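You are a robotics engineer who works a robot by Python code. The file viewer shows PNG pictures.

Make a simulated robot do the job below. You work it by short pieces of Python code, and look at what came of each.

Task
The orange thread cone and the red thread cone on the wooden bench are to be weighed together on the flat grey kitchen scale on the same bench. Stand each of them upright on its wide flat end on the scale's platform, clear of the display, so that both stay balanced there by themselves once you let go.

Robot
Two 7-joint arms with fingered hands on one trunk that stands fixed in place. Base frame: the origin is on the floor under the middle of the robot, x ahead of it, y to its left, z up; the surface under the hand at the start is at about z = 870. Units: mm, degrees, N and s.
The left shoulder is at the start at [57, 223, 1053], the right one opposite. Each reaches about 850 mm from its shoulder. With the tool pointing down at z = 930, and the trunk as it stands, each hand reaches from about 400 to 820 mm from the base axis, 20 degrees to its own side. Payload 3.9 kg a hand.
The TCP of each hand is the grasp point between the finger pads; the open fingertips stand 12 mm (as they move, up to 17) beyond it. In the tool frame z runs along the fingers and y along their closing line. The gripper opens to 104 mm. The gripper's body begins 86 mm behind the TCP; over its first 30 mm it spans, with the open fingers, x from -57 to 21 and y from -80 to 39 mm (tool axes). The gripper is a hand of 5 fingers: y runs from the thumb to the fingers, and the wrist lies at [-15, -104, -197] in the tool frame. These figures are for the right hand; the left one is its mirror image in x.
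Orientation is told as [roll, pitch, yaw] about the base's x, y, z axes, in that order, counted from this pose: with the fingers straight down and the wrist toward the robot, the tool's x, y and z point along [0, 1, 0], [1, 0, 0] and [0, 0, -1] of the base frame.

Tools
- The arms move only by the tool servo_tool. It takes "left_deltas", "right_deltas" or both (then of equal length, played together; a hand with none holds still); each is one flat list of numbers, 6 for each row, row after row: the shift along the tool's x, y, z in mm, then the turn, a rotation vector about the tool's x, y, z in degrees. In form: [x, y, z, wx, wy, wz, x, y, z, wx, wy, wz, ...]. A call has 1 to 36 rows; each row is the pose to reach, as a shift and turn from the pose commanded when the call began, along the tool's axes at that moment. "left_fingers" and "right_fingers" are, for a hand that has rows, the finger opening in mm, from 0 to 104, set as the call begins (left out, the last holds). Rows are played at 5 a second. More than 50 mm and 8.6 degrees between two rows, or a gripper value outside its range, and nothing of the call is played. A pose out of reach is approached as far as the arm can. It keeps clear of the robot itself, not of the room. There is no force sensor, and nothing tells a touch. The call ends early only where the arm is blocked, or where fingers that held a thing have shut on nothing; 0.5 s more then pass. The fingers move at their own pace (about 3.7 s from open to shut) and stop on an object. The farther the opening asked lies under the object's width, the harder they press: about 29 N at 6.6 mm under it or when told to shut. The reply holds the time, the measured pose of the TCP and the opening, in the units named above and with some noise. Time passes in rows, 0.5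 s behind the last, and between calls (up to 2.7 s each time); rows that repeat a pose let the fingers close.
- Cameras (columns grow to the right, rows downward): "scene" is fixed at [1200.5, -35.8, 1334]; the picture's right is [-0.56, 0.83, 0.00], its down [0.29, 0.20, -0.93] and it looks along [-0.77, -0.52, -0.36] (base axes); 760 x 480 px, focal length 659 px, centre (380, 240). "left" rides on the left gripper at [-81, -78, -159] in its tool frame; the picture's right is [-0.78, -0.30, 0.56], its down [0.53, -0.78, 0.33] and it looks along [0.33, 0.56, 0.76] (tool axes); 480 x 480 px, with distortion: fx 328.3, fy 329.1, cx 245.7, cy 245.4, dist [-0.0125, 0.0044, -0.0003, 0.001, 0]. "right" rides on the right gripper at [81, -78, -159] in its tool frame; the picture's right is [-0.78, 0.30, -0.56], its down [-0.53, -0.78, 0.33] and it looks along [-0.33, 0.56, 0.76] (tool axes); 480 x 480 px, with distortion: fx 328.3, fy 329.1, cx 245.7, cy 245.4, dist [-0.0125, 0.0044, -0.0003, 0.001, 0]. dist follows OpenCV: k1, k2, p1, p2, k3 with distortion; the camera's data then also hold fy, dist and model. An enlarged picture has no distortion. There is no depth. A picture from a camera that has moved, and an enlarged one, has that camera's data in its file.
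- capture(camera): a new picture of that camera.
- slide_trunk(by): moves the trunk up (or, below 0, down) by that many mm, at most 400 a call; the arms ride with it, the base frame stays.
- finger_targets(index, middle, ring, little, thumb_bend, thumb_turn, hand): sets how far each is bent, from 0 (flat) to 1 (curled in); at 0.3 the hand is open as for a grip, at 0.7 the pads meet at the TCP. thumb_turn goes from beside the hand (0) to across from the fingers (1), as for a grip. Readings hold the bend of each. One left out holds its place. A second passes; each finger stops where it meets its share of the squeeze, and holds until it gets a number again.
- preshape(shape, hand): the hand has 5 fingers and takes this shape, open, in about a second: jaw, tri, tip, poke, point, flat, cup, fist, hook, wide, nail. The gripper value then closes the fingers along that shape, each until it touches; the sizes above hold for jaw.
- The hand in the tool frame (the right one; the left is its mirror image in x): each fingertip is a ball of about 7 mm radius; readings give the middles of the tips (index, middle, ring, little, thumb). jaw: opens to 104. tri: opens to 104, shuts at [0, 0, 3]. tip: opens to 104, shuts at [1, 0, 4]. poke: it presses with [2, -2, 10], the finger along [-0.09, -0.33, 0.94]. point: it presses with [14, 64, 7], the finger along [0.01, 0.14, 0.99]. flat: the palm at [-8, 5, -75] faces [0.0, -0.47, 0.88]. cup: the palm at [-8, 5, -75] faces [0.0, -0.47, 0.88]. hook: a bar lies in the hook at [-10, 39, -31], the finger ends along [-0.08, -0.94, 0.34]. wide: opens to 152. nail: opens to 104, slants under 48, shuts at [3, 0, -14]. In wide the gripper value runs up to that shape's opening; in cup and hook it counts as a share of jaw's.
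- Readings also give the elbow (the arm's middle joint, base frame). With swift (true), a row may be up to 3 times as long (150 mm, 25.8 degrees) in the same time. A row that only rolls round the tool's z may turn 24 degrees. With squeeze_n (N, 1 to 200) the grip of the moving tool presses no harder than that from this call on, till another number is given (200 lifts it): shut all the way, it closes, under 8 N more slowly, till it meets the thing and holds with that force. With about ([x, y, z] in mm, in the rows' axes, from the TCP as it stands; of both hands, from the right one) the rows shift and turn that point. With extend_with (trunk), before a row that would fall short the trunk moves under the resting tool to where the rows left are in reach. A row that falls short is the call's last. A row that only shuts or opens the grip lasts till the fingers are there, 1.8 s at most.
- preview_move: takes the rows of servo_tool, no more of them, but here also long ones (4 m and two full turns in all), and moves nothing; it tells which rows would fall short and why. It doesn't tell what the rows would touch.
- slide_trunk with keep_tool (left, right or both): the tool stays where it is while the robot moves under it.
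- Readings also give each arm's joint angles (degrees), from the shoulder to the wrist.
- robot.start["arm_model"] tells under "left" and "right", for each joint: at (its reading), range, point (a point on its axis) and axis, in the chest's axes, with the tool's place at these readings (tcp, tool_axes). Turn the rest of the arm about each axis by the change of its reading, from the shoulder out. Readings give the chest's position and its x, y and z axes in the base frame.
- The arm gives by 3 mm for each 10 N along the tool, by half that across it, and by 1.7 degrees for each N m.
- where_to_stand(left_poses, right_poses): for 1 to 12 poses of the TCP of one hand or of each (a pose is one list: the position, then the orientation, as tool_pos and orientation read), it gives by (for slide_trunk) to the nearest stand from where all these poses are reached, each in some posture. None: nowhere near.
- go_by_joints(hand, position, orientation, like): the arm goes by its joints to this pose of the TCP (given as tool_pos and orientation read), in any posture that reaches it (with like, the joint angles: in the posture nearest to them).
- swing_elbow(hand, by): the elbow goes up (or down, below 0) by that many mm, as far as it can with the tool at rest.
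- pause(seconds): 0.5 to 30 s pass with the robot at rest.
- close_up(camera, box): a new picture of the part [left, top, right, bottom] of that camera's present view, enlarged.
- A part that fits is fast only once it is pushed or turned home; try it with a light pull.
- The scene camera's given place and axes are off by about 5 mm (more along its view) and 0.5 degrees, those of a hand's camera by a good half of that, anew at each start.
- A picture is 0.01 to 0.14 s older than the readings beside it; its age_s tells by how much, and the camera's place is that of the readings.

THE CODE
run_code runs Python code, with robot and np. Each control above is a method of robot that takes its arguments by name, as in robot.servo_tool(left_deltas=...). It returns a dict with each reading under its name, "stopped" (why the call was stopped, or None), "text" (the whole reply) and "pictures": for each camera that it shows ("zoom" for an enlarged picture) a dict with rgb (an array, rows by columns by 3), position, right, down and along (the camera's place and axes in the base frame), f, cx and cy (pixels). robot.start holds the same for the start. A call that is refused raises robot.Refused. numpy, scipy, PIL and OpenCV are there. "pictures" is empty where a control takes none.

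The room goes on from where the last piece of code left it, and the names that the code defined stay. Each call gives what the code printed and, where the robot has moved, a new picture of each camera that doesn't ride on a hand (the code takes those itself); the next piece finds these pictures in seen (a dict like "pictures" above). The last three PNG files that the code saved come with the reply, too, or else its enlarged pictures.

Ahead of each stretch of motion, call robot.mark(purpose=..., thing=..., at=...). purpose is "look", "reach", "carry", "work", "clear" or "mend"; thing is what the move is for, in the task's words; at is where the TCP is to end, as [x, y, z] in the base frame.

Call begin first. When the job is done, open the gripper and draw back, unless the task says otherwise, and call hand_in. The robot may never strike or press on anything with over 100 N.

Request:
begin()

```text
The code runs in /workdir/runs/start0.
time: 0.0
left_tool_pos: [430.2, -72.1, 1129.1]
left_orientation: [-0.2, 0.0, 0.0]
left_gripper_width: 103.5
left_shape: jaw
left_bend: [0.3, 0.3, 0.3, 0.3, 0.3, 0.97]
left_fingertips: [[-5.5, 58.0, 3.1], [11.1, 58.9, 4.5], [28.1, 60.2, 0.2], [43.3, 57.6, -18.6], [0.2, -58.7, 2.1]]
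left_joint angles: [131.6, 5.3, -73.9, 90.2, -95.0, 105.5, -96.3]
left_elbow: [332.4, 233.3, 1229.5]
right_tool_pos: [364.2, -482.0, 1084.8]
right_orientation: [0.1, 0.1, 0.0]
right_gripper_width: 103.7
right_shape: jaw
right_bend: [0.3, 0.3, 0.3, 0.3, 0.3, 0.97]
right_fingertips: [[6.1, 58.3, 3.1], [-10.2, 59.0, 4.6], [-28.0, 59.0, 0.8], [-42.7, 56.5, -18.5], [-0.5, -58.8, 2.0]]
right_joint angles: [25.4, 86.9, 35.0, 106.3, 91.1, -104.2, 15.0]
right_elbow: [73.4, -550.7, 1053.5]
trunk travel left (down, up): [-177.0, 214.0]
chest position: [18.4, -3.5, 1059.3]
chest axes: [[0.9864, 0.0002, -0.1645], [0.0002, 1.0, 0.0025], [0.1645, -0.0025, 0.9864]]
at 0 s; pictures: scene
```

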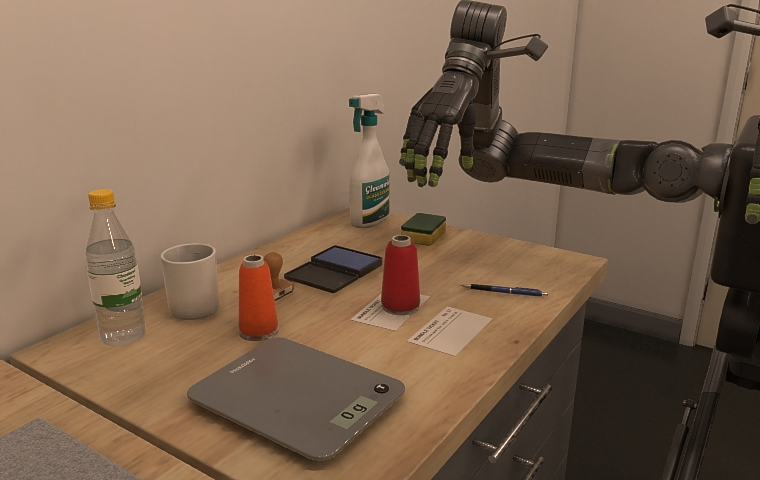

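```python
from PIL import Image
print(robot.start.keys())
p=robot.start['pictures']['scene']
print({k:v for k,v in p.items() if k!='rgb'})
def save(r,name,key=None):
    ps=r['pictures']; k=key or list(ps)[0]
    Image.fromarray(np.asarray(ps[k]['rgb']).astype('uint8')).save(name)
    return ps[k]
z1=save(robot.close_up(camera='scene',box=[170,220,470,470]),'z1.png')
r0=save(robot.capture(camera='right'),'r0.png')
l0=save(robot.capture(camera='left'),'l0.png')
for q in (z1,r0,l0): print({k:v for k,v in q.items() if k!='rgb'}, q['rgb'].shape)
print(robot.start['arm_model'])
```

```text
dict_keys(['stopped', 'text', 'time', 'left_tool_pos', 'left_orientation', 'left_gripper_width', 'left_shape', 'left_bend', 'left_fingertips', 'left_joint angles', 'left_elbow', 'right_tool_pos', 'right_orientation', 'right_gripper_width', 'right_shape', 'right_bend', 'right_fingertips', 'right_joint angles', 'right_elbow', 'trunk travel left (down, up)', 'chest position', 'chest axes', 'pictures', 'arm_model'])
{'position': array([1200.5,  -35.8, 1334. ]), 'right': array([-0.5604,  0.8282,  0.    ]), 'down': array([ 0.2944,  0.1992, -0.9347]), 'along': array([-0.7741, -0.5238, -0.3555]), 'f': 659.4, 'cx': 380.0, 'cy': 240.0, 'age_s': 0.034}
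{'position': array([1200.5,  -35.8, 1334. ]), 'right': array([-0.5604,  0.8282,  0.    ]), 'down': array([ 0.2944,  0.1992, -0.9347]), 'along': array([-0.7741, -0.5238, -0.3555]), 'f': 1266.0, 'cx': 495.2, 'cy': 38.4, 'age_s': 0.034} (480, 760, 3)
{'position': array([ 288.6, -401.2, 1244.2]), 'right': array([ 0.297 , -0.7768,  0.5552]), 'down': array([-0.7771, -0.5346, -0.3322]), 'along': array([ 0.5548, -0.3328, -0.7625]), 'f': 328.3, 'cx': 245.7, 'cy': 245.4, 'fy': 329.1, 'dist': array([-0.0125,  0.0044, -0.0003,  0.001 ,  0.    ]), 'model': 'radial', 'age_s': 0.023} (480, 480, 3)
{'position': array([ 354.2, -151.8, 1289.6]), 'right': array([-0.2957, -0.7776, -0.5549]), 'down': array([-0.7765,  0.5339, -0.3346]), 'along': array([ 0.5564,  0.332 , -0.7617]), 'f': 328.3, 'cx': 245.7, 'cy': 245.4, 'fy': 329.1, 'dist': array([-0.0125,  0.0044, -0.0003,  0.001 ,  0.    ]), 'model': 'radial', 'age_s': 0.027} (480, 480, 3)
{'left': {'at': [131.58, 5.32, -73.86, 90.25, -95.01, 105.47, -96.31], 'range': [[-66.0, 170.0], [-23.0, 147.0], [-147.0, 147.0], [2.0, 144.0], [-164.0, 164.0], [-115.0, 115.0], [-172.0, 172.0]], 'point': [[39.0, 156.1, 0.1], [39.0, 225.6, 0.0], [112.2, 234.9, 64.9], [280.5, 237.3, 222.0], [283.6, 146.6, 261.0], [258.6, -50.0, 315.8], [298.5, -50.3, 277.9]], 'axis': [[-0.0004, -1.0, 0.0024], [-0.6643, 0.0021, 0.7474], [-0.7443, -0.094, -0.6612], [0.6573, -0.2787, -0.7002], [0.1217, 0.9562, -0.2664], [0.6835, 0.1139, 0.721], [-0.7261, 0.005, 0.6875]], 'slides': [False, False, False, False, False, False, False], 'tcp': [394.3, -66.3, 138.7], 'tool_axes': [[0.0009, 1.0, -0.0063], [0.9861, 0.0002, 0.1661], [0.1661, -0.0064, -0.9861]]}, 'right': {'at': [25.35, 86.93, 35.01, 106.33, 91.09, -104.21, 14.97], 'range': [[-66.0, 170.0], [-23.0, 147.0], [-147.0, 147.0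], [2.0, 144.0], [-164.0, 164.0], [-115.0, 115.0], [-172.0, 172.0]], 'point': [[38.9, -150.9, 0.9], [38.9, -220.5, 1.0], [41.1, -318.6, -3.5], [56.1, -548.2, 3.4], [104.6, -543.0, 89.3], [200.8, -491.0, 263.4], [240.7, -491.1, 225.5]], 'axis': [[-0.0004, -1.0, 0.0024], [-0.9033, -0.0007, -0.429], [0.0226, -0.9987, -0.0459], [-0.8691, -0.0423, 0.4928], [0.4678, 0.2532, 0.8468], [0.1771, -0.9655, 0.1909], [0.7246, -0.0033, -0.6892]], 'slides': [False, False, False, False, False, False, False], 'tcp': [336.2, -476.8, 85.9], 'tool_axes': [[0.001, 1.0, -0.0038], [0.9865, -0.0003, 0.1639], [0.1639, -0.0039, -0.9865]]}}
at 0 s; pictures: z1.png, r0.png, l0.png
```

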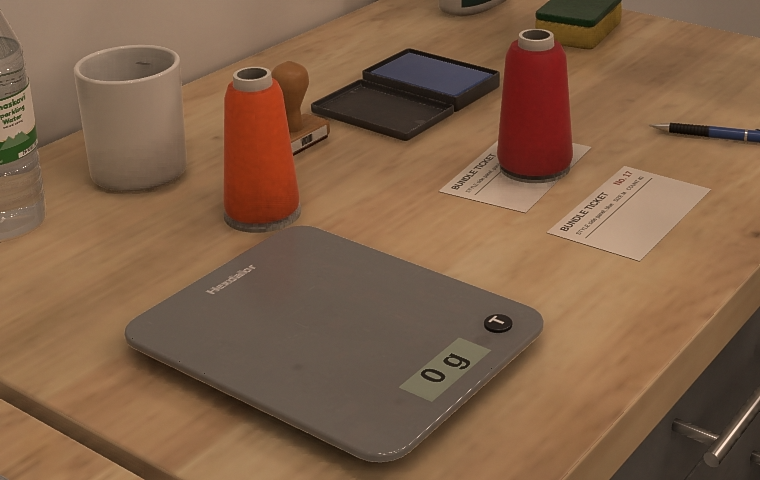

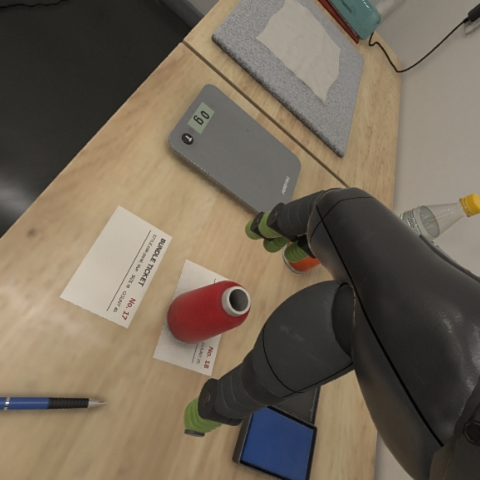

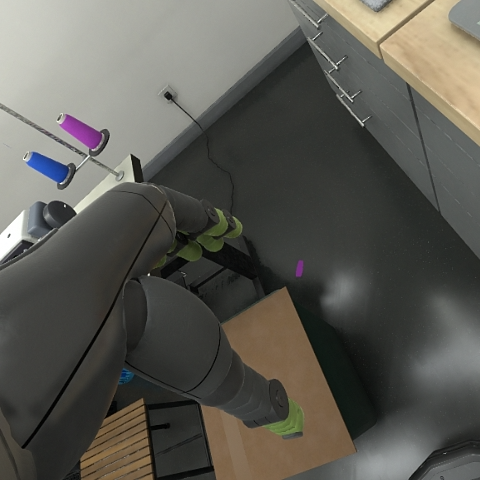

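```python
import cv2
def ray(p,u,v):
    if 'dist' in p and p.get('dist') is not None:
        K=np.array([[p['f'],0,p['cx']],[0,p['fy'],p['cy']],[0,0,1]])
        x,y=cv2.undistortPoints(np.array([[[u,v]]],float),K,np.array(p['dist']))[0,0]
    else:
        x=(u-p['cx'])/p['f']; y=(v-p['cy'])/p.get('fy',p['f'])
    d=x*np.array(p['right'])+y*np.array(p['down'])+np.array(p['along'])
    return np.array(p['position'],float),d/np.linalg.norm(d)
def onz(p,u,v,z):
    o,d=ray(p,u,v); return o+d*(z-o[2])/d[2]
def tri(*obs):
    A=np.zeros((3,3));b=np.zeros(3);rs=[]
    for p,u,v in obs:
        o,d=ray(p,u,v);M=np.eye(3)-np.outer(d,d);A+=M;b+=M@o;rs.append((o,M))
    X=np.linalg.solve(A,b)
    return X.round(1),[round(float(np.linalg.norm(M@(X-o))),1) for o,M in rs]
def proj(p,X):
    X=np.atleast_2d(X)-np.array(p['position'])
    c=np.stack([X@p['right'],X@p['down'],X@p['along']],1)
    if p.get('dist') is not None:
        K=np.array([[p['f'],0,p['cx']],[0,p['fy'],p['cy']],[0,0,1]])
        return cv2.projectPoints(c,np.zeros(3),np.zeros(3),K,np.array(p['dist']))[0][:,0]
    return np.stack([p['cx']+p['f']*c[:,0]/c[:,2],p['cy']+p['f']*c[:,1]/c[:,2]],1)
s0=robot.start['pictures']['scene']
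zr=save(robot.close_up(camera='scene',box=[330,225,490,326]),'zr.png')
zo=save(robot.close_up(camera='scene',box=[180,245,340,346]),'zo.png')
rr=save(robot.close_up(camera='right',box=[140,250,270,380]),'rr.png')
for q in (zr,zo,rr): print({k:v for k,v in q.items() if k!='rgb'}, q['rgb'].shape)
```

```text
{'position': array([1200.5,  -35.8, 1334. ]), 'right': array([-0.5604,  0.8282,  0.    ]), 'down': array([ 0.2944,  0.1992, -0.9347]), 'along': array([-0.7741, -0.5238, -0.3555]), 'f': 3132.1, 'cx': 237.5, 'cy': 71.4, 'age_s': 0.034} (480, 760, 3)
{'position': array([1200.5,  -35.8, 1334. ]), 'right': array([-0.5604,  0.8282,  0.    ]), 'down': array([ 0.2944,  0.1992, -0.9347]), 'along': array([-0.7741, -0.5238, -0.3555]), 'f': 3132.1, 'cx': 950.0, 'cy': -23.6, 'age_s': 0.034} (480, 760, 3)
{'position': array([ 288.6, -401.2, 1244.2]), 'right': array([ 0.297 , -0.7768,  0.5552]), 'down': array([-0.7771, -0.5346, -0.3322]), 'along': array([ 0.5548, -0.3328, -0.7625]), 'f': 1208.0, 'cx': 390.6, 'cy': -16.5, 'age_s': 0.023} (480, 480, 3)
at 0 s; pictures: zr.png, zo.png, rr.png
```

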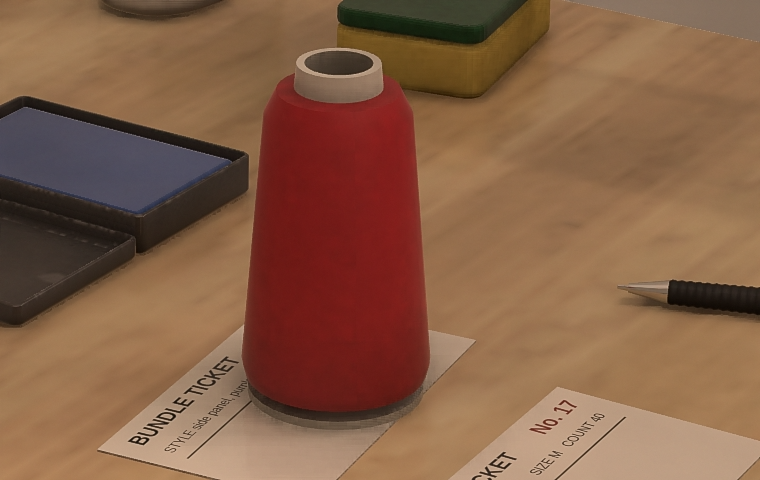

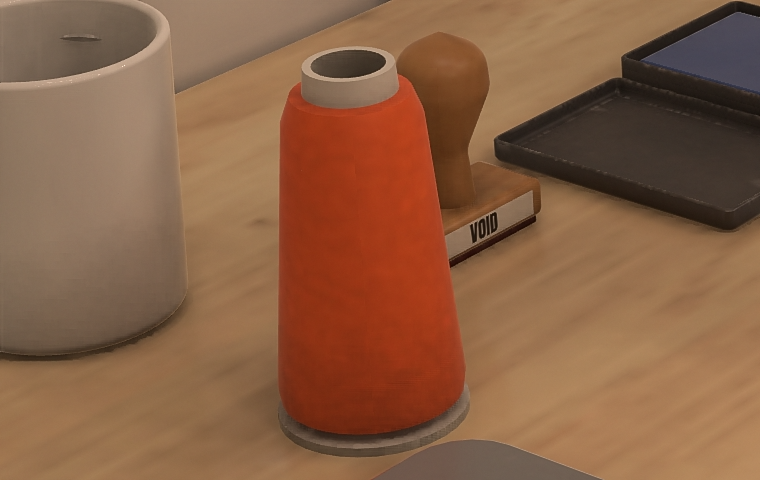

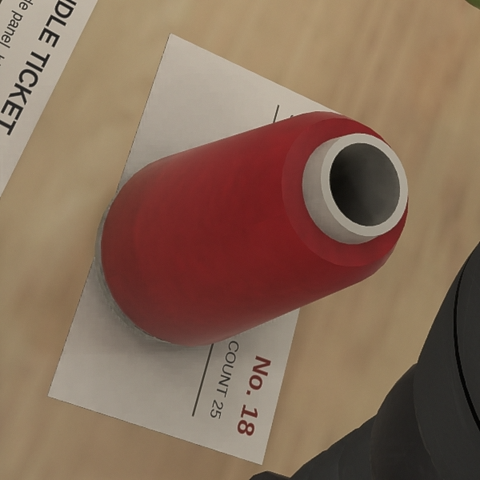

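```python
print('red top',tri((zr,338.5,62.5),(rr,365,184.5)))
print('ticket18 c1',tri((zr,476,340),(rr,48.5,396)))
print('ticket18 c2',tri((z1,526,212),(rr,170,33)))
print('ticket17',tri((zr,557,387),(r0,60,296.5)),tri((z1,711,188),(r0,60,296.5)),tri((z1,625,166),(r0,127,328)),tri((z1,640,260),(r0,119,206)),tri((z1,547,233),(r0,172,237)))
print('pen tip',tri((zr,617,287),(r0,108,403)))
print('T',tri((z1,498,321),(r0,187,139)))
rs=save(robot.close_up(camera='right',box=[155,70,325,240]),'rs.png')
zs=save(robot.close_up(camera='scene',box=[175,320,415,472]),'zs.png')
ro=save(robot.close_up(camera='right',box=[250,200,350,300]),'ro.png')
```

```text
red top (array([ 418.7, -526.8,  986.3]), [0.4, 0.4])
ticket18 c1 (array([ 362.1, -506.6,  872.7]), [0.8, 0.8])
ticket18 c2 (array([ 487. , -491. ,  872.3]), [0.4, 0.4])
ticket17 (array([ 387.9, -423.1,  883.5]), [33.5, 33.5]) (array([ 375.1, -391.9,  873.2]), [1.0, 1.0]) (array([ 377.5, -466.4,  872.5]), [0.7, 0.7]) (array([ 500. , -387.7,  871.7]), [0.8, 0.8]) (array([ 503.8, -462. ,  871.4]), [0.5, 0.5])
pen tip (array([ 305.7, -483.3,  876.9]), [1.2, 1.2])
T (array([ 642.3, -411.1,  890.2]), [0.3, 0.3])
at 0 s; pictures: rs.png, zs.png, ro.png
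```

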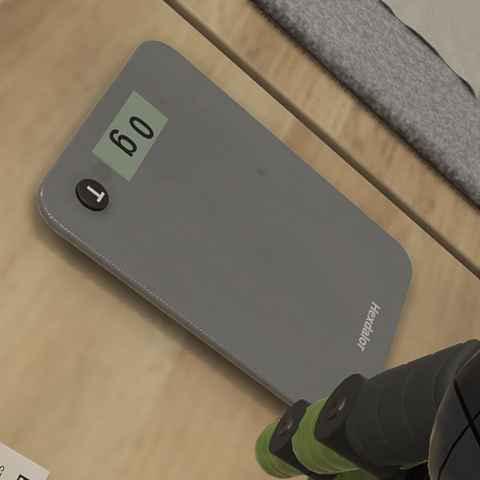

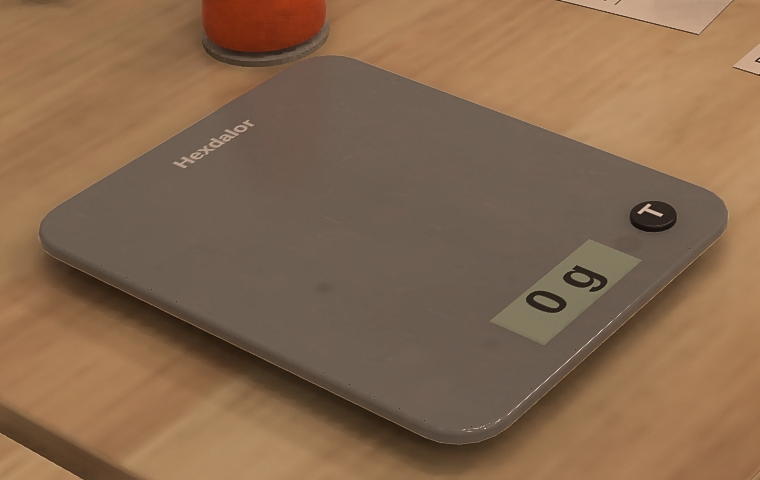

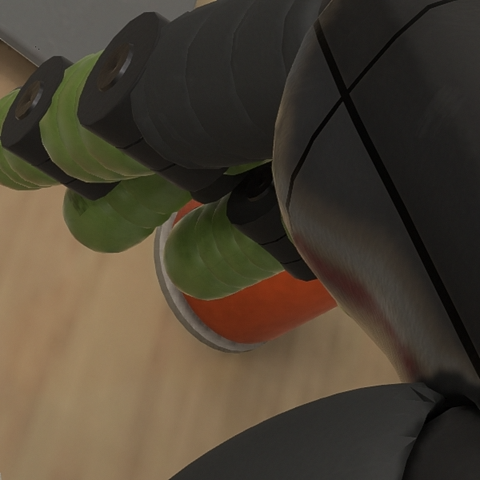

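```python
print('disp',tri((zs,591,239),(rs,129,181)),tri((zs,642,260),(rs,92,152)),tri((zs,543,345),(rs,133,90)),tri((zs,490,321),(rs,168,118)))
print('H',tri((zs,181,164),(rs,375,305)),'r',tri((zs,250,123),(rs,362,349)))
for uv in [(335,53),(728,200),(470,440),(38,232),(600,148),(180,135),(250,342),(620,312)]: print(uv,onz(zs,*uv,888).round(1))
for uv in [(150,38),(38,205),(414,265),(280,147),(170,307)]: print(uv,onz(rs,*uv,888).round(1))
print('orange top',onz(zo,349,64,986.3).round(1),'base',onz(zo,374,411,875).round(1))
print('red base',onz(zr,336,386,875).round(1))
for uv in [(154,250),(170,312),(235,352),(160,228)]: print(onz(ro,*uv,873).round(1))
for uv in [(278,418),(374,457),(469,403),(320,449),(430,442)]: print(onz(zo,*uv,872.5).round(1))
print('stamp',onz(zo,537,222,872).round(1),onz(zo,451,267,872).round(1))
print('mug',onz(s0,192,305,872).round(1),'bottle',onz(s0,122,332,872).round(1),'spray',onz(s0,369,220,872).round(1),'sponge',onz(s0,424,236,872).round(1))
# cone profile
def prof(p,c,pts):
    for u,v in pts:
        o,d=ray(p,u,v)
        t=((c-o[:2])@d[:2])/(d[:2]@d[:2]);X=o+t*d
        print((u,v),'r',round(np.linalg.norm(X[:2]-c),1),'z',round(X[2],1))
prof(zr,np.array([418.7,-526.8]),[(295,62),(382,62),(264,113),(413,113),(254,230),(421,230),(243,360),(430,360),(248,388),(423,388)])
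oc=onz(zo,349,64,986.3)[:2]
prof(zo,oc,[(302,66),(396,62),(280,122),(424,112),(279,250),(446,240),(279,390),(465,375),(278,418),(469,403)])
```

```text
disp (array([ 668.3, -422.2,  889.1]), [0.6, 0.6]) (array([ 668.6, -399. ,  889. ]), [0.4, 0.4]) (array([ 728.5, -398.6,  888.8]), [0.1, 0.1]) (array([ 728.5, -422.1,  889.2]), [0.2, 0.2])
H (array([ 717.2, -585.1,  889.2]), [0.0, 0.0]) r (array([ 678.8, -585.8,  888.8]), [0.7, 0.7])
(335, 53) [ 615.2 -596.3  888. ]
(728, 200) [ 616.5 -394.1  888. ]
(470, 440) [ 780.1 -389.5  888. ]
(38, 232) [ 779.2 -596.4  888. ]
(600, 148) [ 613.6 -456.3  888. ]
(180, 135) [ 700.8 -602.7  888. ]
(250, 342) [ 782.9 -483.9  888. ]
(620, 312) [ 697.6 -388.2  888. ]
(150, 38) [ 775.1 -389.9  888. ]
(38, 205) [ 617.  -392.8  888. ]
(414, 265) [ 774.6 -603.5  888. ]
(280, 147) [ 777.  -487.7  888. ]
(170, 307) [ 615.1 -473.4  888. ]
orange top [ 600.7 -652.7  986.3] base [ 604.3 -649.3  875. ]
red base [ 422.  -523.8  875. ]
[ 588.5 -626.6  873. ]
[ 571.1 -639.3  873. ]
[ 573.  -668.4  873. ]
[ 597.8 -626.4  873. ]
[ 620.5 -673.6  872.5]
[ 621.6 -632.9  872.5]
[ 581.2 -632.1  872.5]
[ 627.1 -649.5  872.5]
[ 605.7 -625.4  872.5]
stamp [ 470.9 -701.   872. ] [ 513.6 -701.6  872. ]
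mug [ 596.4 -799.8  872. ] bottle [ 712.  -815.5  872. ] spray [ 107.9 -803.6  872. ] sponge [ 126.4 -656.2  872. ]
(295, 62) r 13.4 z 986.1
(382, 62) r 14.0 z 986.5
(264, 113) r 23.1 z 968.9
(413, 113) r 24.1 z 969.5
(254, 230) r 26.2 z 928.5
(421, 230) r 27.4 z 929.3
(243, 360) r 29.7 z 882.2
(430, 360) r 31.3 z 883.3
(248, 388) r 28.0 z 872.0
(423, 388) r 29.3 z 873.0
(302, 66) r 13.4 z 986.9
(396, 62) r 13.5 z 985.9
(280, 122) r 20.9 z 970.0
(424, 112) r 20.6 z 969.5
(279, 250) r 24.2 z 929.1
(446, 240) r 24.6 z 927.6
(279, 390) r 27.7 z 883.0
(465, 375) r 27.7 z 882.1
(278, 418) r 28.7 z 873.6
(469, 403) r 28.4 z 872.4
at 0 s; pictures: none, as the robot has not moved
```

```python
from scipy.spatial.transform import Rotation as Rot, Slerp
R0=np.array([[0,1,0],[1,0,0],[0,0,-1.]]).T
def Rof(o): return Rot.from_euler('xyz',o,degrees=True).as_matrix()@R0
cur_p=np.array(robot.start['right_tool_pos'],float); cur_R=Rof(robot.start['right_orientation'])
def rows(poses,p0=None,Rr=None):
    p0=cur_p if p0 is None else p0; Rr=cur_R if Rr is None else Rr
    out=[]
    for p,o in poses:
        out+=list(Rr.T@(np.array(p,float)-p0))+list(Rot.from_matrix(Rr.T@Rof(o)).as_rotvec(degrees=True))
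    return [round(float(x),2) for x in out]
for P in [[420,-526,950,0,0,-20],[728,-488,967,0,0,-25],[728,-488,1040,0,0,-25],[715,-480,967,0,0,-25],[600,-653,950,0,0,-40],[600,-653,1020,0,0,-40],[668,-548,967,0,0,-35],[668,-548,1040,0,0,-35]]:
    r=robot.preview_move(right_deltas=rows([(P[:3],P[3:])]))
    print(P,r['text'])
    print('   ',robot.where_to_stand(right_poses=[P])['text'])
```

```text
[420, -526, 950, 0, 0, -20] every row is in reach
right fingertips at the last pose, as now bent (base frame): [[477.0, -539.0, 949.0], [472.0, -556.0, 948.0], [466.0, -572.0, 952.0], [459.0, -585.0, 971.0], [365.0, -505.0, 950.0]]
    by: 0.0
[728, -488, 967, 0, 0, -25] every row is in reach
right fingertips at the last pose, as now bent (base frame): [[783.0, -506.0, 966.0], [777.0, -522.0, 965.0], [770.0, -538.0, 969.0], [762.0, -550.0, 988.0], [675.0, -462.0, 967.0]]
    by: None
[728, -488, 1040, 0, 0, -25] right hand would fall short: row 1 (row 1: joint 2 at its end (1 is at the shoulder); short by 22.0 mm and 1.0 degrees; no clear posture reaches the last pose from here; it does with the tool turned by [10.0, -28.0, 0.0] degrees about the base axes; with extend_with the robot looks for a place from which the rows are in reach)
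right fingertips at the last pose, as now bent (base frame): [[783.0, -506.0, 1039.0], [777.0, -522.0, 1038.0], [770.0, -538.0, 1042.0], [762.0, -550.0, 1061.0], [675.0, -462.0, 1040.0]]
    by: None
[715, -480, 967, 0, 0, -25] every row is in reach
right fingertips at the last pose, as now bent (base frame): [[770.0, -498.0, 966.0], [764.0, -514.0, 965.0], [757.0, -530.0, 969.0], [749.0, -542.0, 988.0], [662.0, -454.0, 967.0]]
    by: None
[600, -653, 950, 0, 0, -40] every row is in reach
right fingertips at the last pose, as now bent (base frame): [[648.0, -685.0, 949.0], [638.0, -699.0, 948.0], [627.0, -712.0, 952.0], [616.0, -722.0, 971.0], [555.0, -614.0, 950.0]]
    by: 0.0
[600, -653, 1020, 0, 0, -40] every row is in reach
right fingertips at the last pose, as now bent (base frame): [[648.0, -685.0, 1019.0], [638.0, -699.0, 1018.0], [627.0, -712.0, 1022.0], [616.0, -722.0, 1041.0], [555.0, -614.0, 1020.0]]
    by: None
[668, -548, 967, 0, 0, -35] every row is in reach
right fingertips at the last pose, as now bent (base frame): [[719.0, -576.0, 966.0], [710.0, -590.0, 965.0], [700.0, -604.0, 969.0], [690.0, -615.0, 988.0], [620.0, -513.0, 967.0]]
    by: -100.0
[668, -548, 1040, 0, 0, -35] every row is in reach
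right fingertips at the last pose, as now bent (base frame): [[719.0, -576.0, 1039.0], [710.0, -590.0, 1038.0], [700.0, -604.0, 1042.0], [690.0, -615.0, 1061.0], [620.0, -513.0, 1040.0]]
    by: None
at 0 s; pictures: scene
```

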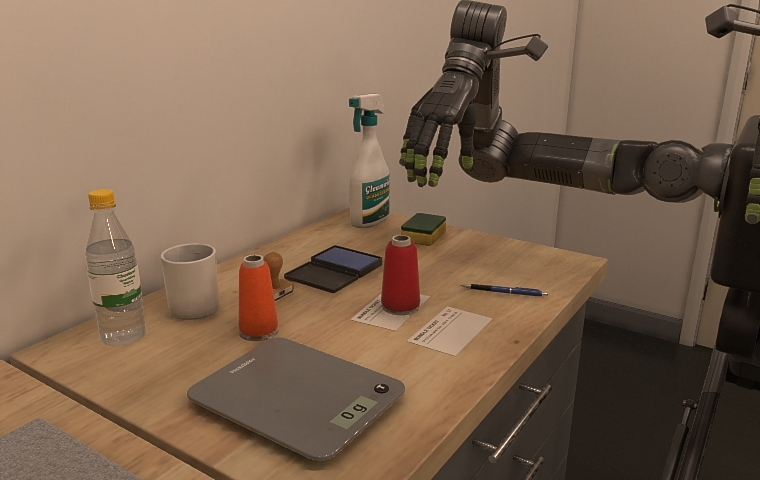

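```python
from scipy.ndimage import gaussian_filter1d
cur_o=np.array([0.,0.,0.]); cur_R=Rof(cur_o)
def show(r):
    print('stopped',r['stopped'],'t',r['time'])
    for k in ['right_tool_pos','right_orientation','right_gripper_width','right_bend','right_fingertips','right_joint angles','right_elbow','chest position']: print(' ',k,r.get(k))
def path(wps,n,rnd=12):
    W=np.array([list(cur_p)+list(cur_o)]+[list(w) for w in wps],float)
    L=np.r_[0,np.cumsum(np.linalg.norm(np.diff(W[:,:3],axis=0),axis=1)+1e-6)]
    s=np.linspace(0,L[-1],600)
    D=np.stack([np.interp(s,L,W[:,i]) for i in range(6)],1)
    if len(wps)>1:
        E=np.vstack([2*D[0]-D[:0:-1],D,2*D[-1]-D[-2::-1]])
        D=gaussian_filter1d(E,rnd/(s[1]),axis=0)[599:1199]
    t=np.arange(1,n+1)/n; u=(1-np.cos(np.pi*t))/2
    P=np.stack([np.interp(u*L[-1],s,D[:,i]) for i in range(6)],1); P[-1]=W[-1]
    return P
def go(wps,n,rnd=12,dry=False,**kw):
    global cur_p,cur_o,cur_R
    P=path(wps,n,rnd); d=rows([(q[:3],q[3:]) for q in P])
    pv=robot.preview_move(right_deltas=d)['text']
    if dry or not pv.startswith('every row'):
        print(P.round(0)); print(pv); return None
    r=robot.servo_tool(right_deltas=d,**kw)
    cur_p=P[-1,:3].copy();cur_o=P[-1,3:].copy();cur_R=Rof(cur_o)
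    show(r); return r
for P in [[705,-472,962,0,0,-27],[705,-472,1030,0,0,-27],[675,-553,1030,0,0,-33],[600,-653,1025,0,0,-42]]:
    print(P,robot.preview_move(right_deltas=rows([(P[:3],P[3:])]))['text'].split('\n')[0])
robot.mark(purpose='reach',thing='red thread cone',at=[420,-526,945])
r=robot.preshape(shape='tri',hand='right'); show(r)
r=go([[419.5,-526,1040,0,0,-22],[419.5,-526,1008,0,0,-25]],7)
r1=save(robot.capture(camera='right'),'r1.png')
s1=save(robot.close_up(camera='scene',box=[270,160,530,324]),'s1.png')
```

```text
[705, -472, 962, 0, 0, -27] every row is in reach
[705, -472, 1030, 0, 0, -27] every row is in reach
[675, -553, 1030, 0, 0, -33] every row is in reach
[600, -653, 1025, 0, 0, -42] every row is in reach
stopped None t 0.9
  right_tool_pos [364.5, -481.8, 1084.8]
  right_orientation [0.1, 0.1, 0.0]
  right_gripper_width 102.2
  right_bend [0.31, 0.3, 0.92, 0.92, 0.3, 0.97]
  right_fingertips [[7.8, 57.7, 2.2], [-8.9, 59.2, 4.3], [-24.8, -8.4, -49.8], [-36.2, -9.3, -55.8], [-0.5, -58.8, 2.0]]
  right_joint angles [25.3, 87.0, 34.9, 106.3, 91.2, -104.1, 15.0]
  right_elbow [73.4, -550.7, 1053.5]
  chest position [18.4, -3.5, 1059.3]
stopped None t 3.4
  right_tool_pos [420.6, -524.7, 1010.1]
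  right_orientation [0.0, 0.4, -25.2]
  right_gripper_width 102.2
  right_bend [0.31, 0.3, 0.95, 0.96, 0.3, 0.97]
  right_fingertips [[7.8, 57.7, 2.2], [-8.9, 59.2, 4.3], [-25.0, -6.8, -54.7], [-36.3, -8.8, -62.7], [-0.3, -60.6, 2.5]]
  right_joint angles [18.0, 84.7, 26.5, 107.2, 71.2, -95.9, 34.3]
  right_elbow [79.7, -548.3, 1036.5]
  chest position [18.5, -3.5, 1059.3]
at 3 s; pictures: scene, r1.png, s1.png
```

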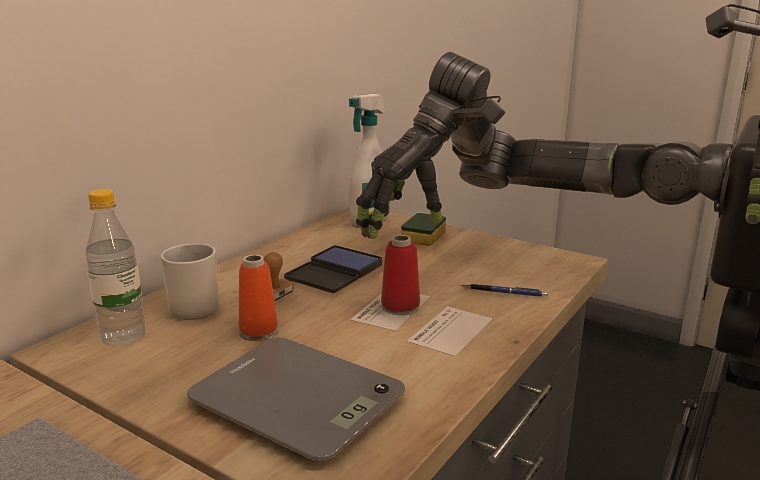

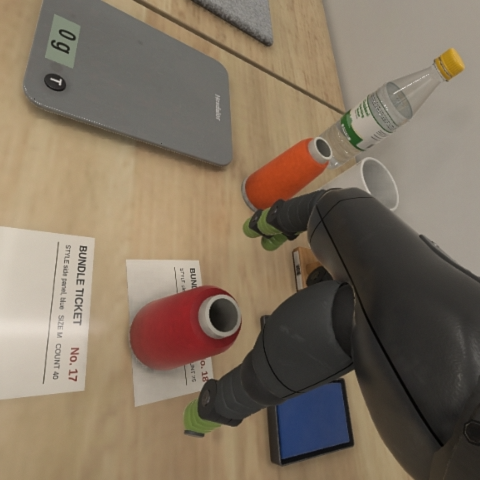

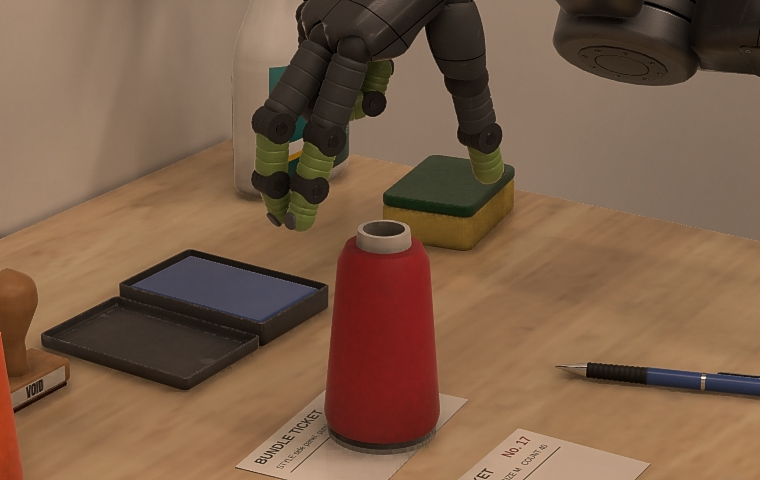

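```python
a=save(robot.close_up(camera='right',box=[120,255,260,395]),'a.png')
b=save(robot.close_up(camera='right',box=[230,115,350,235]),'b.png')
c=save(robot.close_up(camera='scene',box=[340,160,467,240]),'c.png')
tp=np.array(r['right_tool_pos']);tR=Rof(r['right_orientation'])
def ontoolx(p,u,v,x):
    o,d=ray(p,u,v);o=tR.T@(o-tp);d=tR.T@d
    return (o+d*(x-o[0])/d[0]).round(1)
print(ontoolx(s1,373,105,-26),ontoolx(s1,373,119,-26))
print(proj(s1,tp+np.array(r['right_fingertips'])@tR.T))
print(proj(c,tp+np.array(r['right_fingertips'])@tR.T))
print(proj(a,[418.7,-526.8,986.3]),proj(b,[600.7,-652.7,986.3]))
print(robot.capture(camera='right')['text'])
```

```text
[-26.   -9.  -34.6] [-26.   -9.  -27.1]
[[293.96664519 215.88321917]
 [274.57226009 210.36987669]
 [370.53660898  68.3265345 ]
 [362.16318188  47.4433255 ]
 [482.83053588 170.13675277]]
[[183.03340177 441.90167723]
 [143.32899523 430.61469956]
 [339.78830559 139.82194819]
 [322.64613007  97.06960436]
 [569.67771445 348.24898907]]
[[360.00949616 202.78654222]] [[370.16453669 113.4587419 ]]
taken
at 3 s; pictures: a.png, b.png, c.png
```

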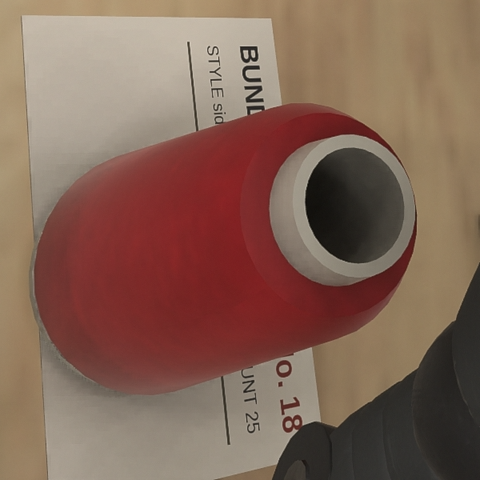

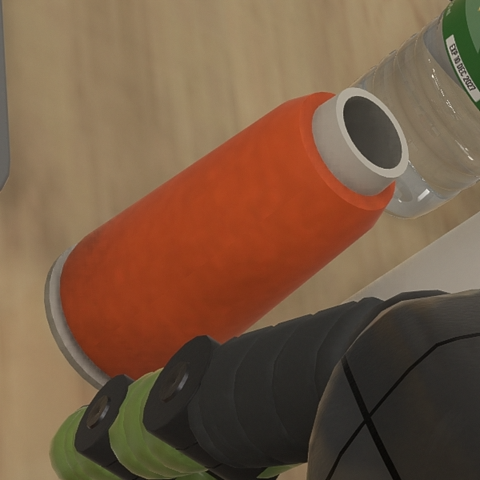

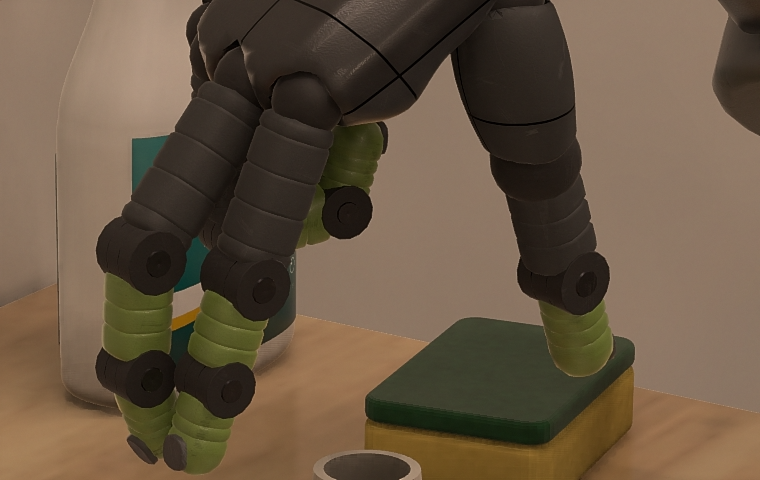

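```python
print('red',tri((zr,338.5,62.5),(a,354.5,206)),tri((zr,338.5,62.5),(rr,365,184.5),(a,354.5,206)),onz(a,354.5,206,986))
print('orange',tri((zo,349,64),(b,372,133)),onz(b,372,133,986))
print('tips hand cam',proj(r1,tp+np.array(r['right_fingertips'])@tR.T))
print(a['position'],a['along'],r1['position'],r1['along'],b['position'],b['along'])
for uv in [(44,300),(60,350),(97,390),(58,258)]: print(onz(b,*uv,873).round(1))
print('ticket',tri((z1,526,212),(a,22,15)),'T',tri((z1,498,321),(r1,55,82)))
```

```text
red (array([ 418.3, -526.3,  985.8]), [0.4, 0.4]) (array([ 418.5, -526.5,  986.1]), [0.0, 0.8, 0.8]) [ 418.10474653 -525.73647857  986.        ]
orange (array([ 597.4, -655.8,  984. ]), [0.5, 0.5]) [ 594.60365098 -652.39385556  986.        ]
tips hand cam [[257.35189662 224.41934208]
 [274.37282831 237.29573597]
 [343.92005241 319.04359249]
 [373.62473748 331.43709752]
 [202.71854497 414.55149684]]
[ 384.  -418.3 1167.9] [ 0.3575 -0.5383 -0.7631] [ 384.  -418.3 1167.9] [ 0.3575 -0.5383 -0.7631] [ 384.  -418.3 1167.9] [ 0.3575 -0.5383 -0.7631]
[ 596.3 -624.5  873. ]
[ 579.8 -629.4  873. ]
[ 568.9 -642.6  873. ]
[ 613.6 -631.   873. ]
ticket (array([ 486.5, -491.1,  872. ]), [0.2, 0.2]) T (array([ 641.9, -411.4,  889.9]), [0.2, 0.2])
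at 3 s; pictures: none, as the robot has not moved
```

```python
robot.mark(purpose='reach',thing='red thread cone',at=[418.5,-526.3,956])
r=go([[418.5,-526.3,956,0,0,-25]],5,right_fingers=72)
r=robot.servo_tool(right_deltas=[0]*6,right_fingers=0,squeeze_n=14); show(r)
r2=save(robot.capture(camera='right'),'r2.png')
s2=save(robot.close_up(camera='scene',box=[300,195,500,321]),'s2.png')
```

```text
stopped None t 4.8
  right_tool_pos [418.2, -525.7, 958.9]
  right_orientation [0.0, 0.4, -25.2]
  right_gripper_width 73.5
  right_bend [0.42, 0.42, 0.95, 0.96, 0.42, 0.99]
  right_fingertips [[10.1, 42.9, 4.2], [-8.3, 43.0, 5.2], [-25.6, -7.8, -56.0], [-37.4, -7.7, -61.5], [-0.8, -43.9, 2.2]]
  right_joint angles [14.1, 74.1, 29.9, 111.3, 62.3, -97.6, 31.8]
  right_elbow [79.9, -539.9, 975.5]
  chest position [18.6, -3.5, 1059.3]
stopped None t 7.1
  right_tool_pos [418.3, -525.7, 958.7]
  right_orientation [0.0, 0.4, -25.2]
  right_gripper_width 35.3
  right_bend [0.59, 0.58, 0.99, 1.0, 0.55, 1.0]
  right_fingertips [[9.0, 20.8, 3.9], [-8.8, 23.3, 4.4], [-24.5, -8.1, -60.8], [-35.9, -7.9, -66.0], [1.1, -29.0, 3.2]]
  right_joint angles [14.1, 74.1, 29.8, 111.3, 62.3, -97.6, 31.8]
  right_elbow [79.9, -539.9, 975.5]
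  chest position [18.7, -3.6, 1059.3]
at 7 s; pictures: scene, r2.png, s2.png
```

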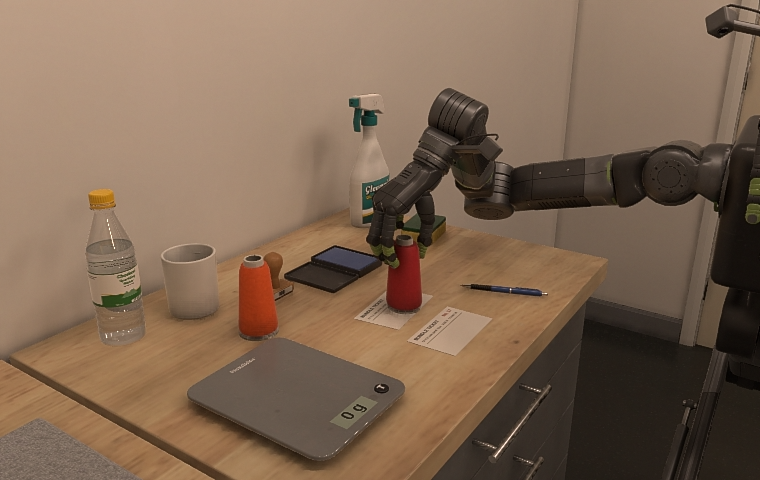

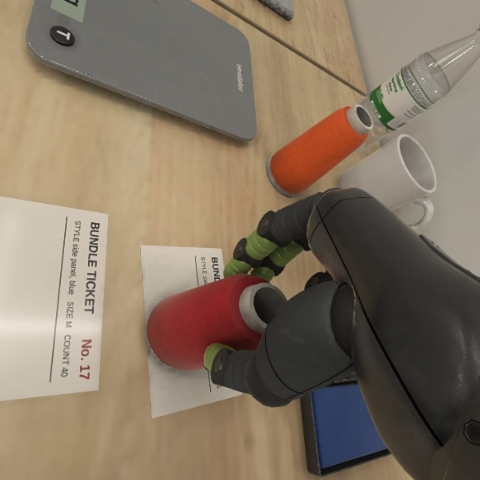

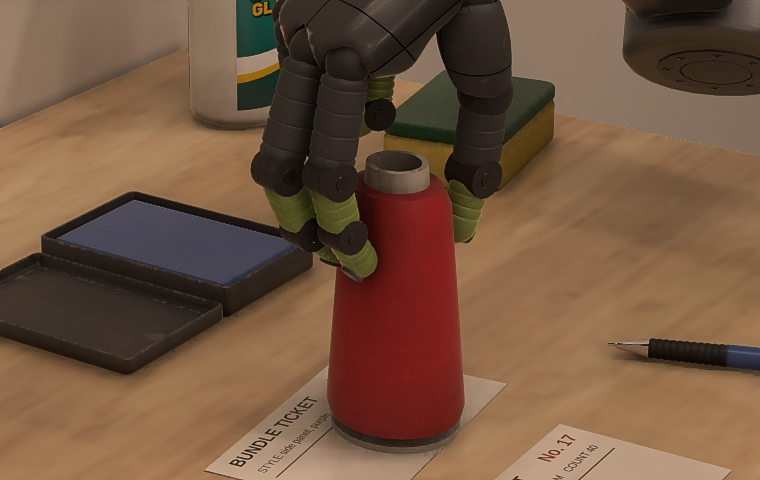

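```python
a2=save(robot.close_up(camera='right',box=[135,225,305,395]),'a.png')
c2=save(robot.close_up(camera='scene',box=[340,215,467,295]),'c.png')
zr2=save(robot.close_up(camera='scene',box=[330,225,490,326]),'zr.png')
tp=np.array(r['right_tool_pos']);tR=Rof(r['right_orientation'])
T=tp+np.array(r['right_fingertips'])@tR.T
print(proj(a2,T).round(),proj(c2,T).round())
print(r['text'])
```

```text
[[290. 131.]
 [353. 163.]
 [615. 275.]
 [689. 301.]
 [243. 365.]] [[317. 284.]
 [272. 264.]
 [345. -19.]
 [321. -51.]
 [467. 231.]]
time: 7.1
left_tool_pos: [431.9, -71.6, 1129.5]
left_orientation: [-0.1, 0.0, 0.0]
left_gripper_width: 103.5
left_shape: jaw
left_bend: [0.3, 0.3, 0.3, 0.3, 0.3, 0.97]
left_fingertips: [[-5.5, 58.0, 3.1], [11.1, 58.9, 4.5], [28.1, 60.2, 0.2], [43.3, 57.6, -18.6], [0.2, -58.7, 2.1]]
left_joint angles: [131.6, 5.4, -73.9, 90.3, -95.0, 105.5, -96.4]
left_elbow: [330.4, 234.6, 1234.1]
right_tool_pos: [418.3, -525.7, 958.7]
right_orientation: [0.0, 0.4, -25.2]
right_gripper_width: 35.3
right_shape: tri
right_bend: [0.59, 0.58, 0.99, 1.0, 0.55, 1.0]
right_fingertips: [[9.0, 20.8, 3.9], [-8.8, 23.3, 4.4], [-24.5, -8.1, -60.8], [-35.9, -7.9, -66.0], [1.1, -29.0, 3.2]]
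right_joint angles: [14.1, 74.1, 29.8, 111.3, 62.3, -97.6, 31.8]
right_elbow: [79.9, -539.9, 975.5]
right joints allow a turn about the tool's z of: [170.0, -100.0]
trunk travel left (down, up): [-177.0, 214.0]
chest position: [18.7, -3.6, 1059.3]
chest axes: [[0.9863, 0.0004, -0.1648], [0.0, 1.0, 0.0026], [0.1648, -0.0025, 0.9863]]
at 7 s; pictures: a.png, c.png, zr.png
```

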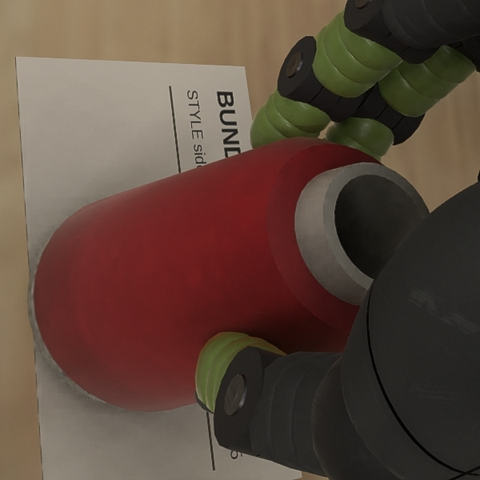

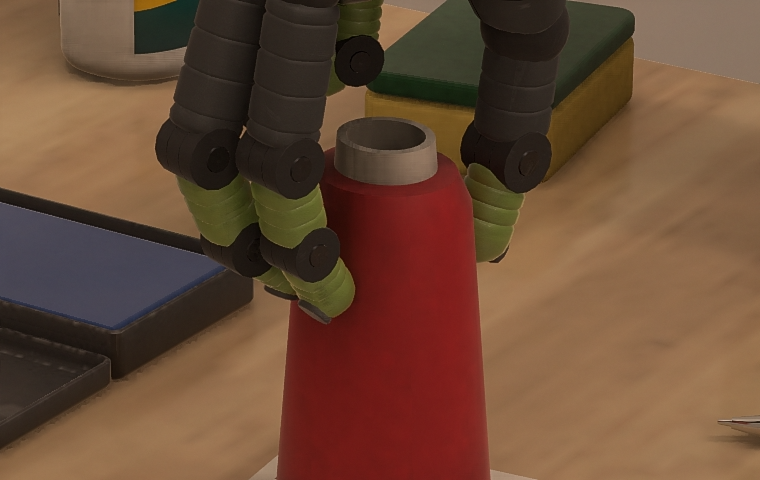

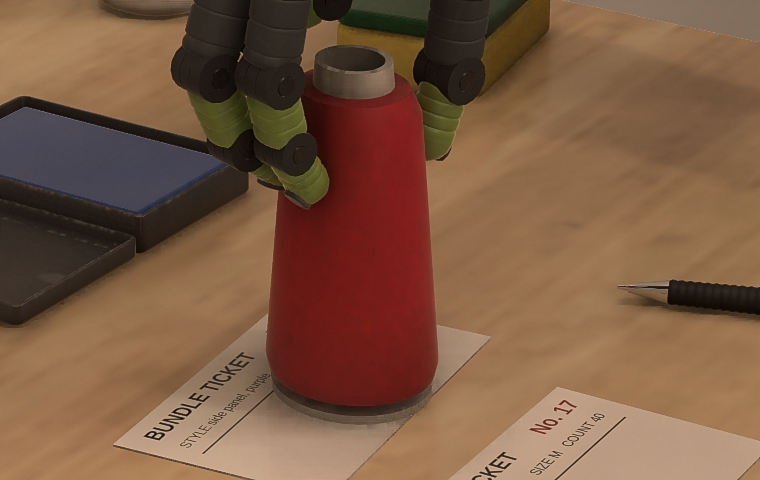

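```python
robot.mark(purpose='carry',thing='red thread cone',at=[708,-474,975])
r=go([[418.5,-526.3,1008,0,0,-25],[708,-474,1008,0,0,-27],[708,-474,988,0,0,-27]],17,rnd=14)
r3=save(robot.capture(camera='right'),'r3.png')
a3=save(robot.close_up(camera='right',box=[135,225,305,395]),'a.png')
s3=save(robot.close_up(camera='scene',box=[160,260,460,450]),'s3.png')
```

```text
stopped stopped in row 12 (right hand): the held thing left the tool; the commanded pose is now the measured one t 9.9
  right_tool_pos [628.8, -487.6, 1011.4]
  right_orientation [0.3, 0.1, -26.5]
  right_gripper_width 10.1
  right_bend [0.66, 0.67, 0.95, 0.96, 0.66, 1.0]
  right_fingertips [[7.9, 12.2, 4.1], [-9.3, 11.1, 4.1], [-25.7, -6.7, -55.3], [-36.1, -7.8, -62.1], [0.3, -12.7, 3.5]]
  right_joint angles [-32.8, 132.7, 33.8, 67.4, 102.9, -56.3, 37.4]
  right_elbow [222.9, -457.9, 1211.3]
  chest position [20.5, -2.6, 1059.9]
at 10 s; pictures: scene, r3.png, a.png, s3.png
```

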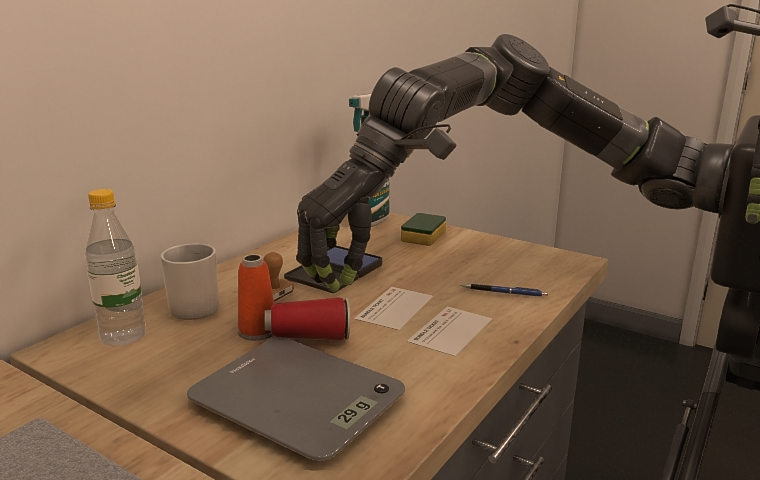

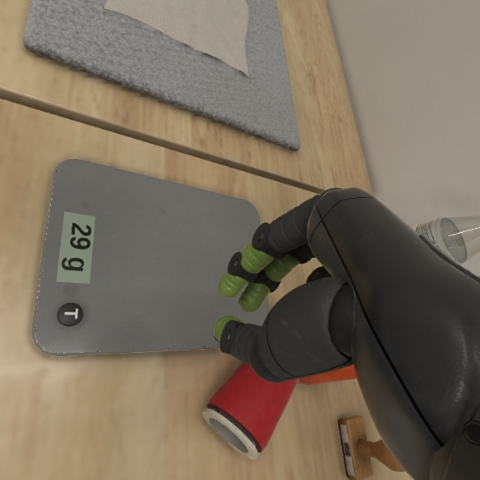

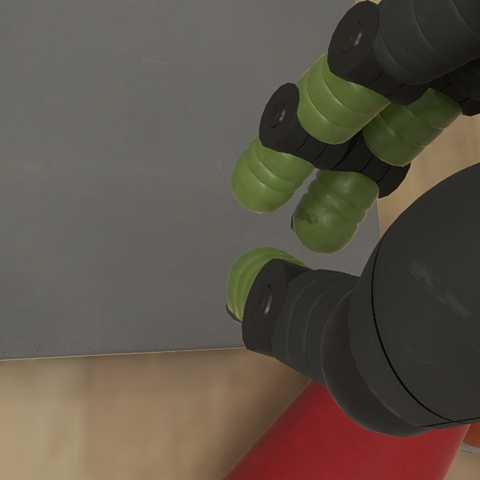

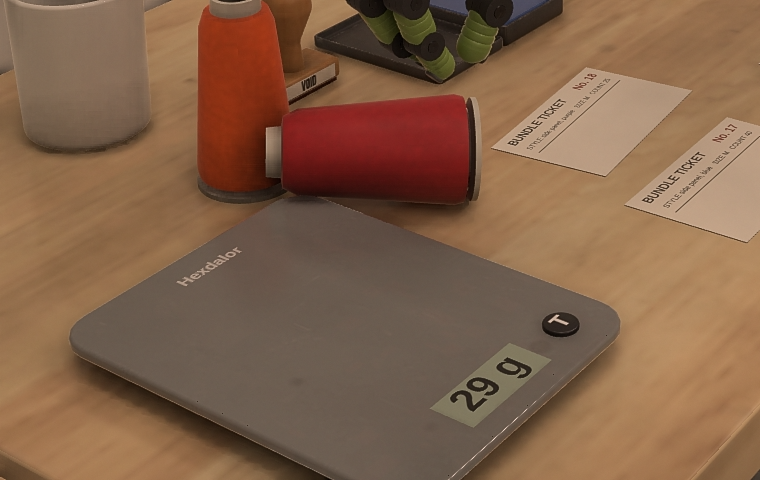

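```python
cur_p=np.array(r['right_tool_pos'],float);cur_o=np.array(r['right_orientation'],float);cur_R=Rof(cur_o)
print(r['text'])
s4=save(robot.close_up(camera='scene',box=[215,250,375,351]),'s4.png')
a4=save(robot.close_up(camera='right',box=[190,310,360,480]),'a.png')
zo2=save(robot.close_up(camera='scene',box=[180,245,340,346]),'zo.png')
```

```text
time: 9.9
left_tool_pos: [431.7, -71.3, 1130.2]
left_orientation: [-0.1, -0.1, 0.0]
left_gripper_width: 103.5
left_shape: jaw
left_bend: [0.3, 0.3, 0.3, 0.3, 0.3, 0.97]
left_fingertips: [[-5.5, 58.0, 3.1], [11.1, 58.9, 4.5], [28.1, 60.2, 0.2], [43.3, 57.6, -18.6], [0.2, -58.7, 2.1]]
left_joint angles: [131.8, 5.2, -73.8, 90.3, -94.9, 105.7, -96.2]
left_elbow: [331.6, 232.6, 1233.0]
right_tool_pos: [628.8, -487.6, 1011.4]
right_orientation: [0.3, 0.1, -26.5]
right_gripper_width: 10.1
right_shape: tri
right_bend: [0.66, 0.67, 0.95, 0.96, 0.66, 1.0]
right_fingertips: [[7.9, 12.2, 4.1], [-9.3, 11.1, 4.1], [-25.7, -6.7, -55.3], [-36.1, -7.8, -62.1], [0.3, -12.7, 3.5]]
right_joint angles: [-32.8, 132.7, 33.8, 67.4, 102.9, -56.3, 37.4]
right_elbow: [222.9, -457.9, 1211.3]
right joints allow a turn about the tool's z of: [60.0, -60.0]
trunk travel left (down, up): [-177.0, 215.0]
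chest position: [20.5, -2.6, 1059.9]
chest axes: [[0.9862, 0.0004, -0.1654], [0.0, 1.0, 0.0023], [0.1654, -0.0023, 0.9862]]
stopped in row 12 (right hand): the held thing left the tool; the commanded pose is now the measured one
at 10 s; pictures: s4.png, a.png, zo.png
```

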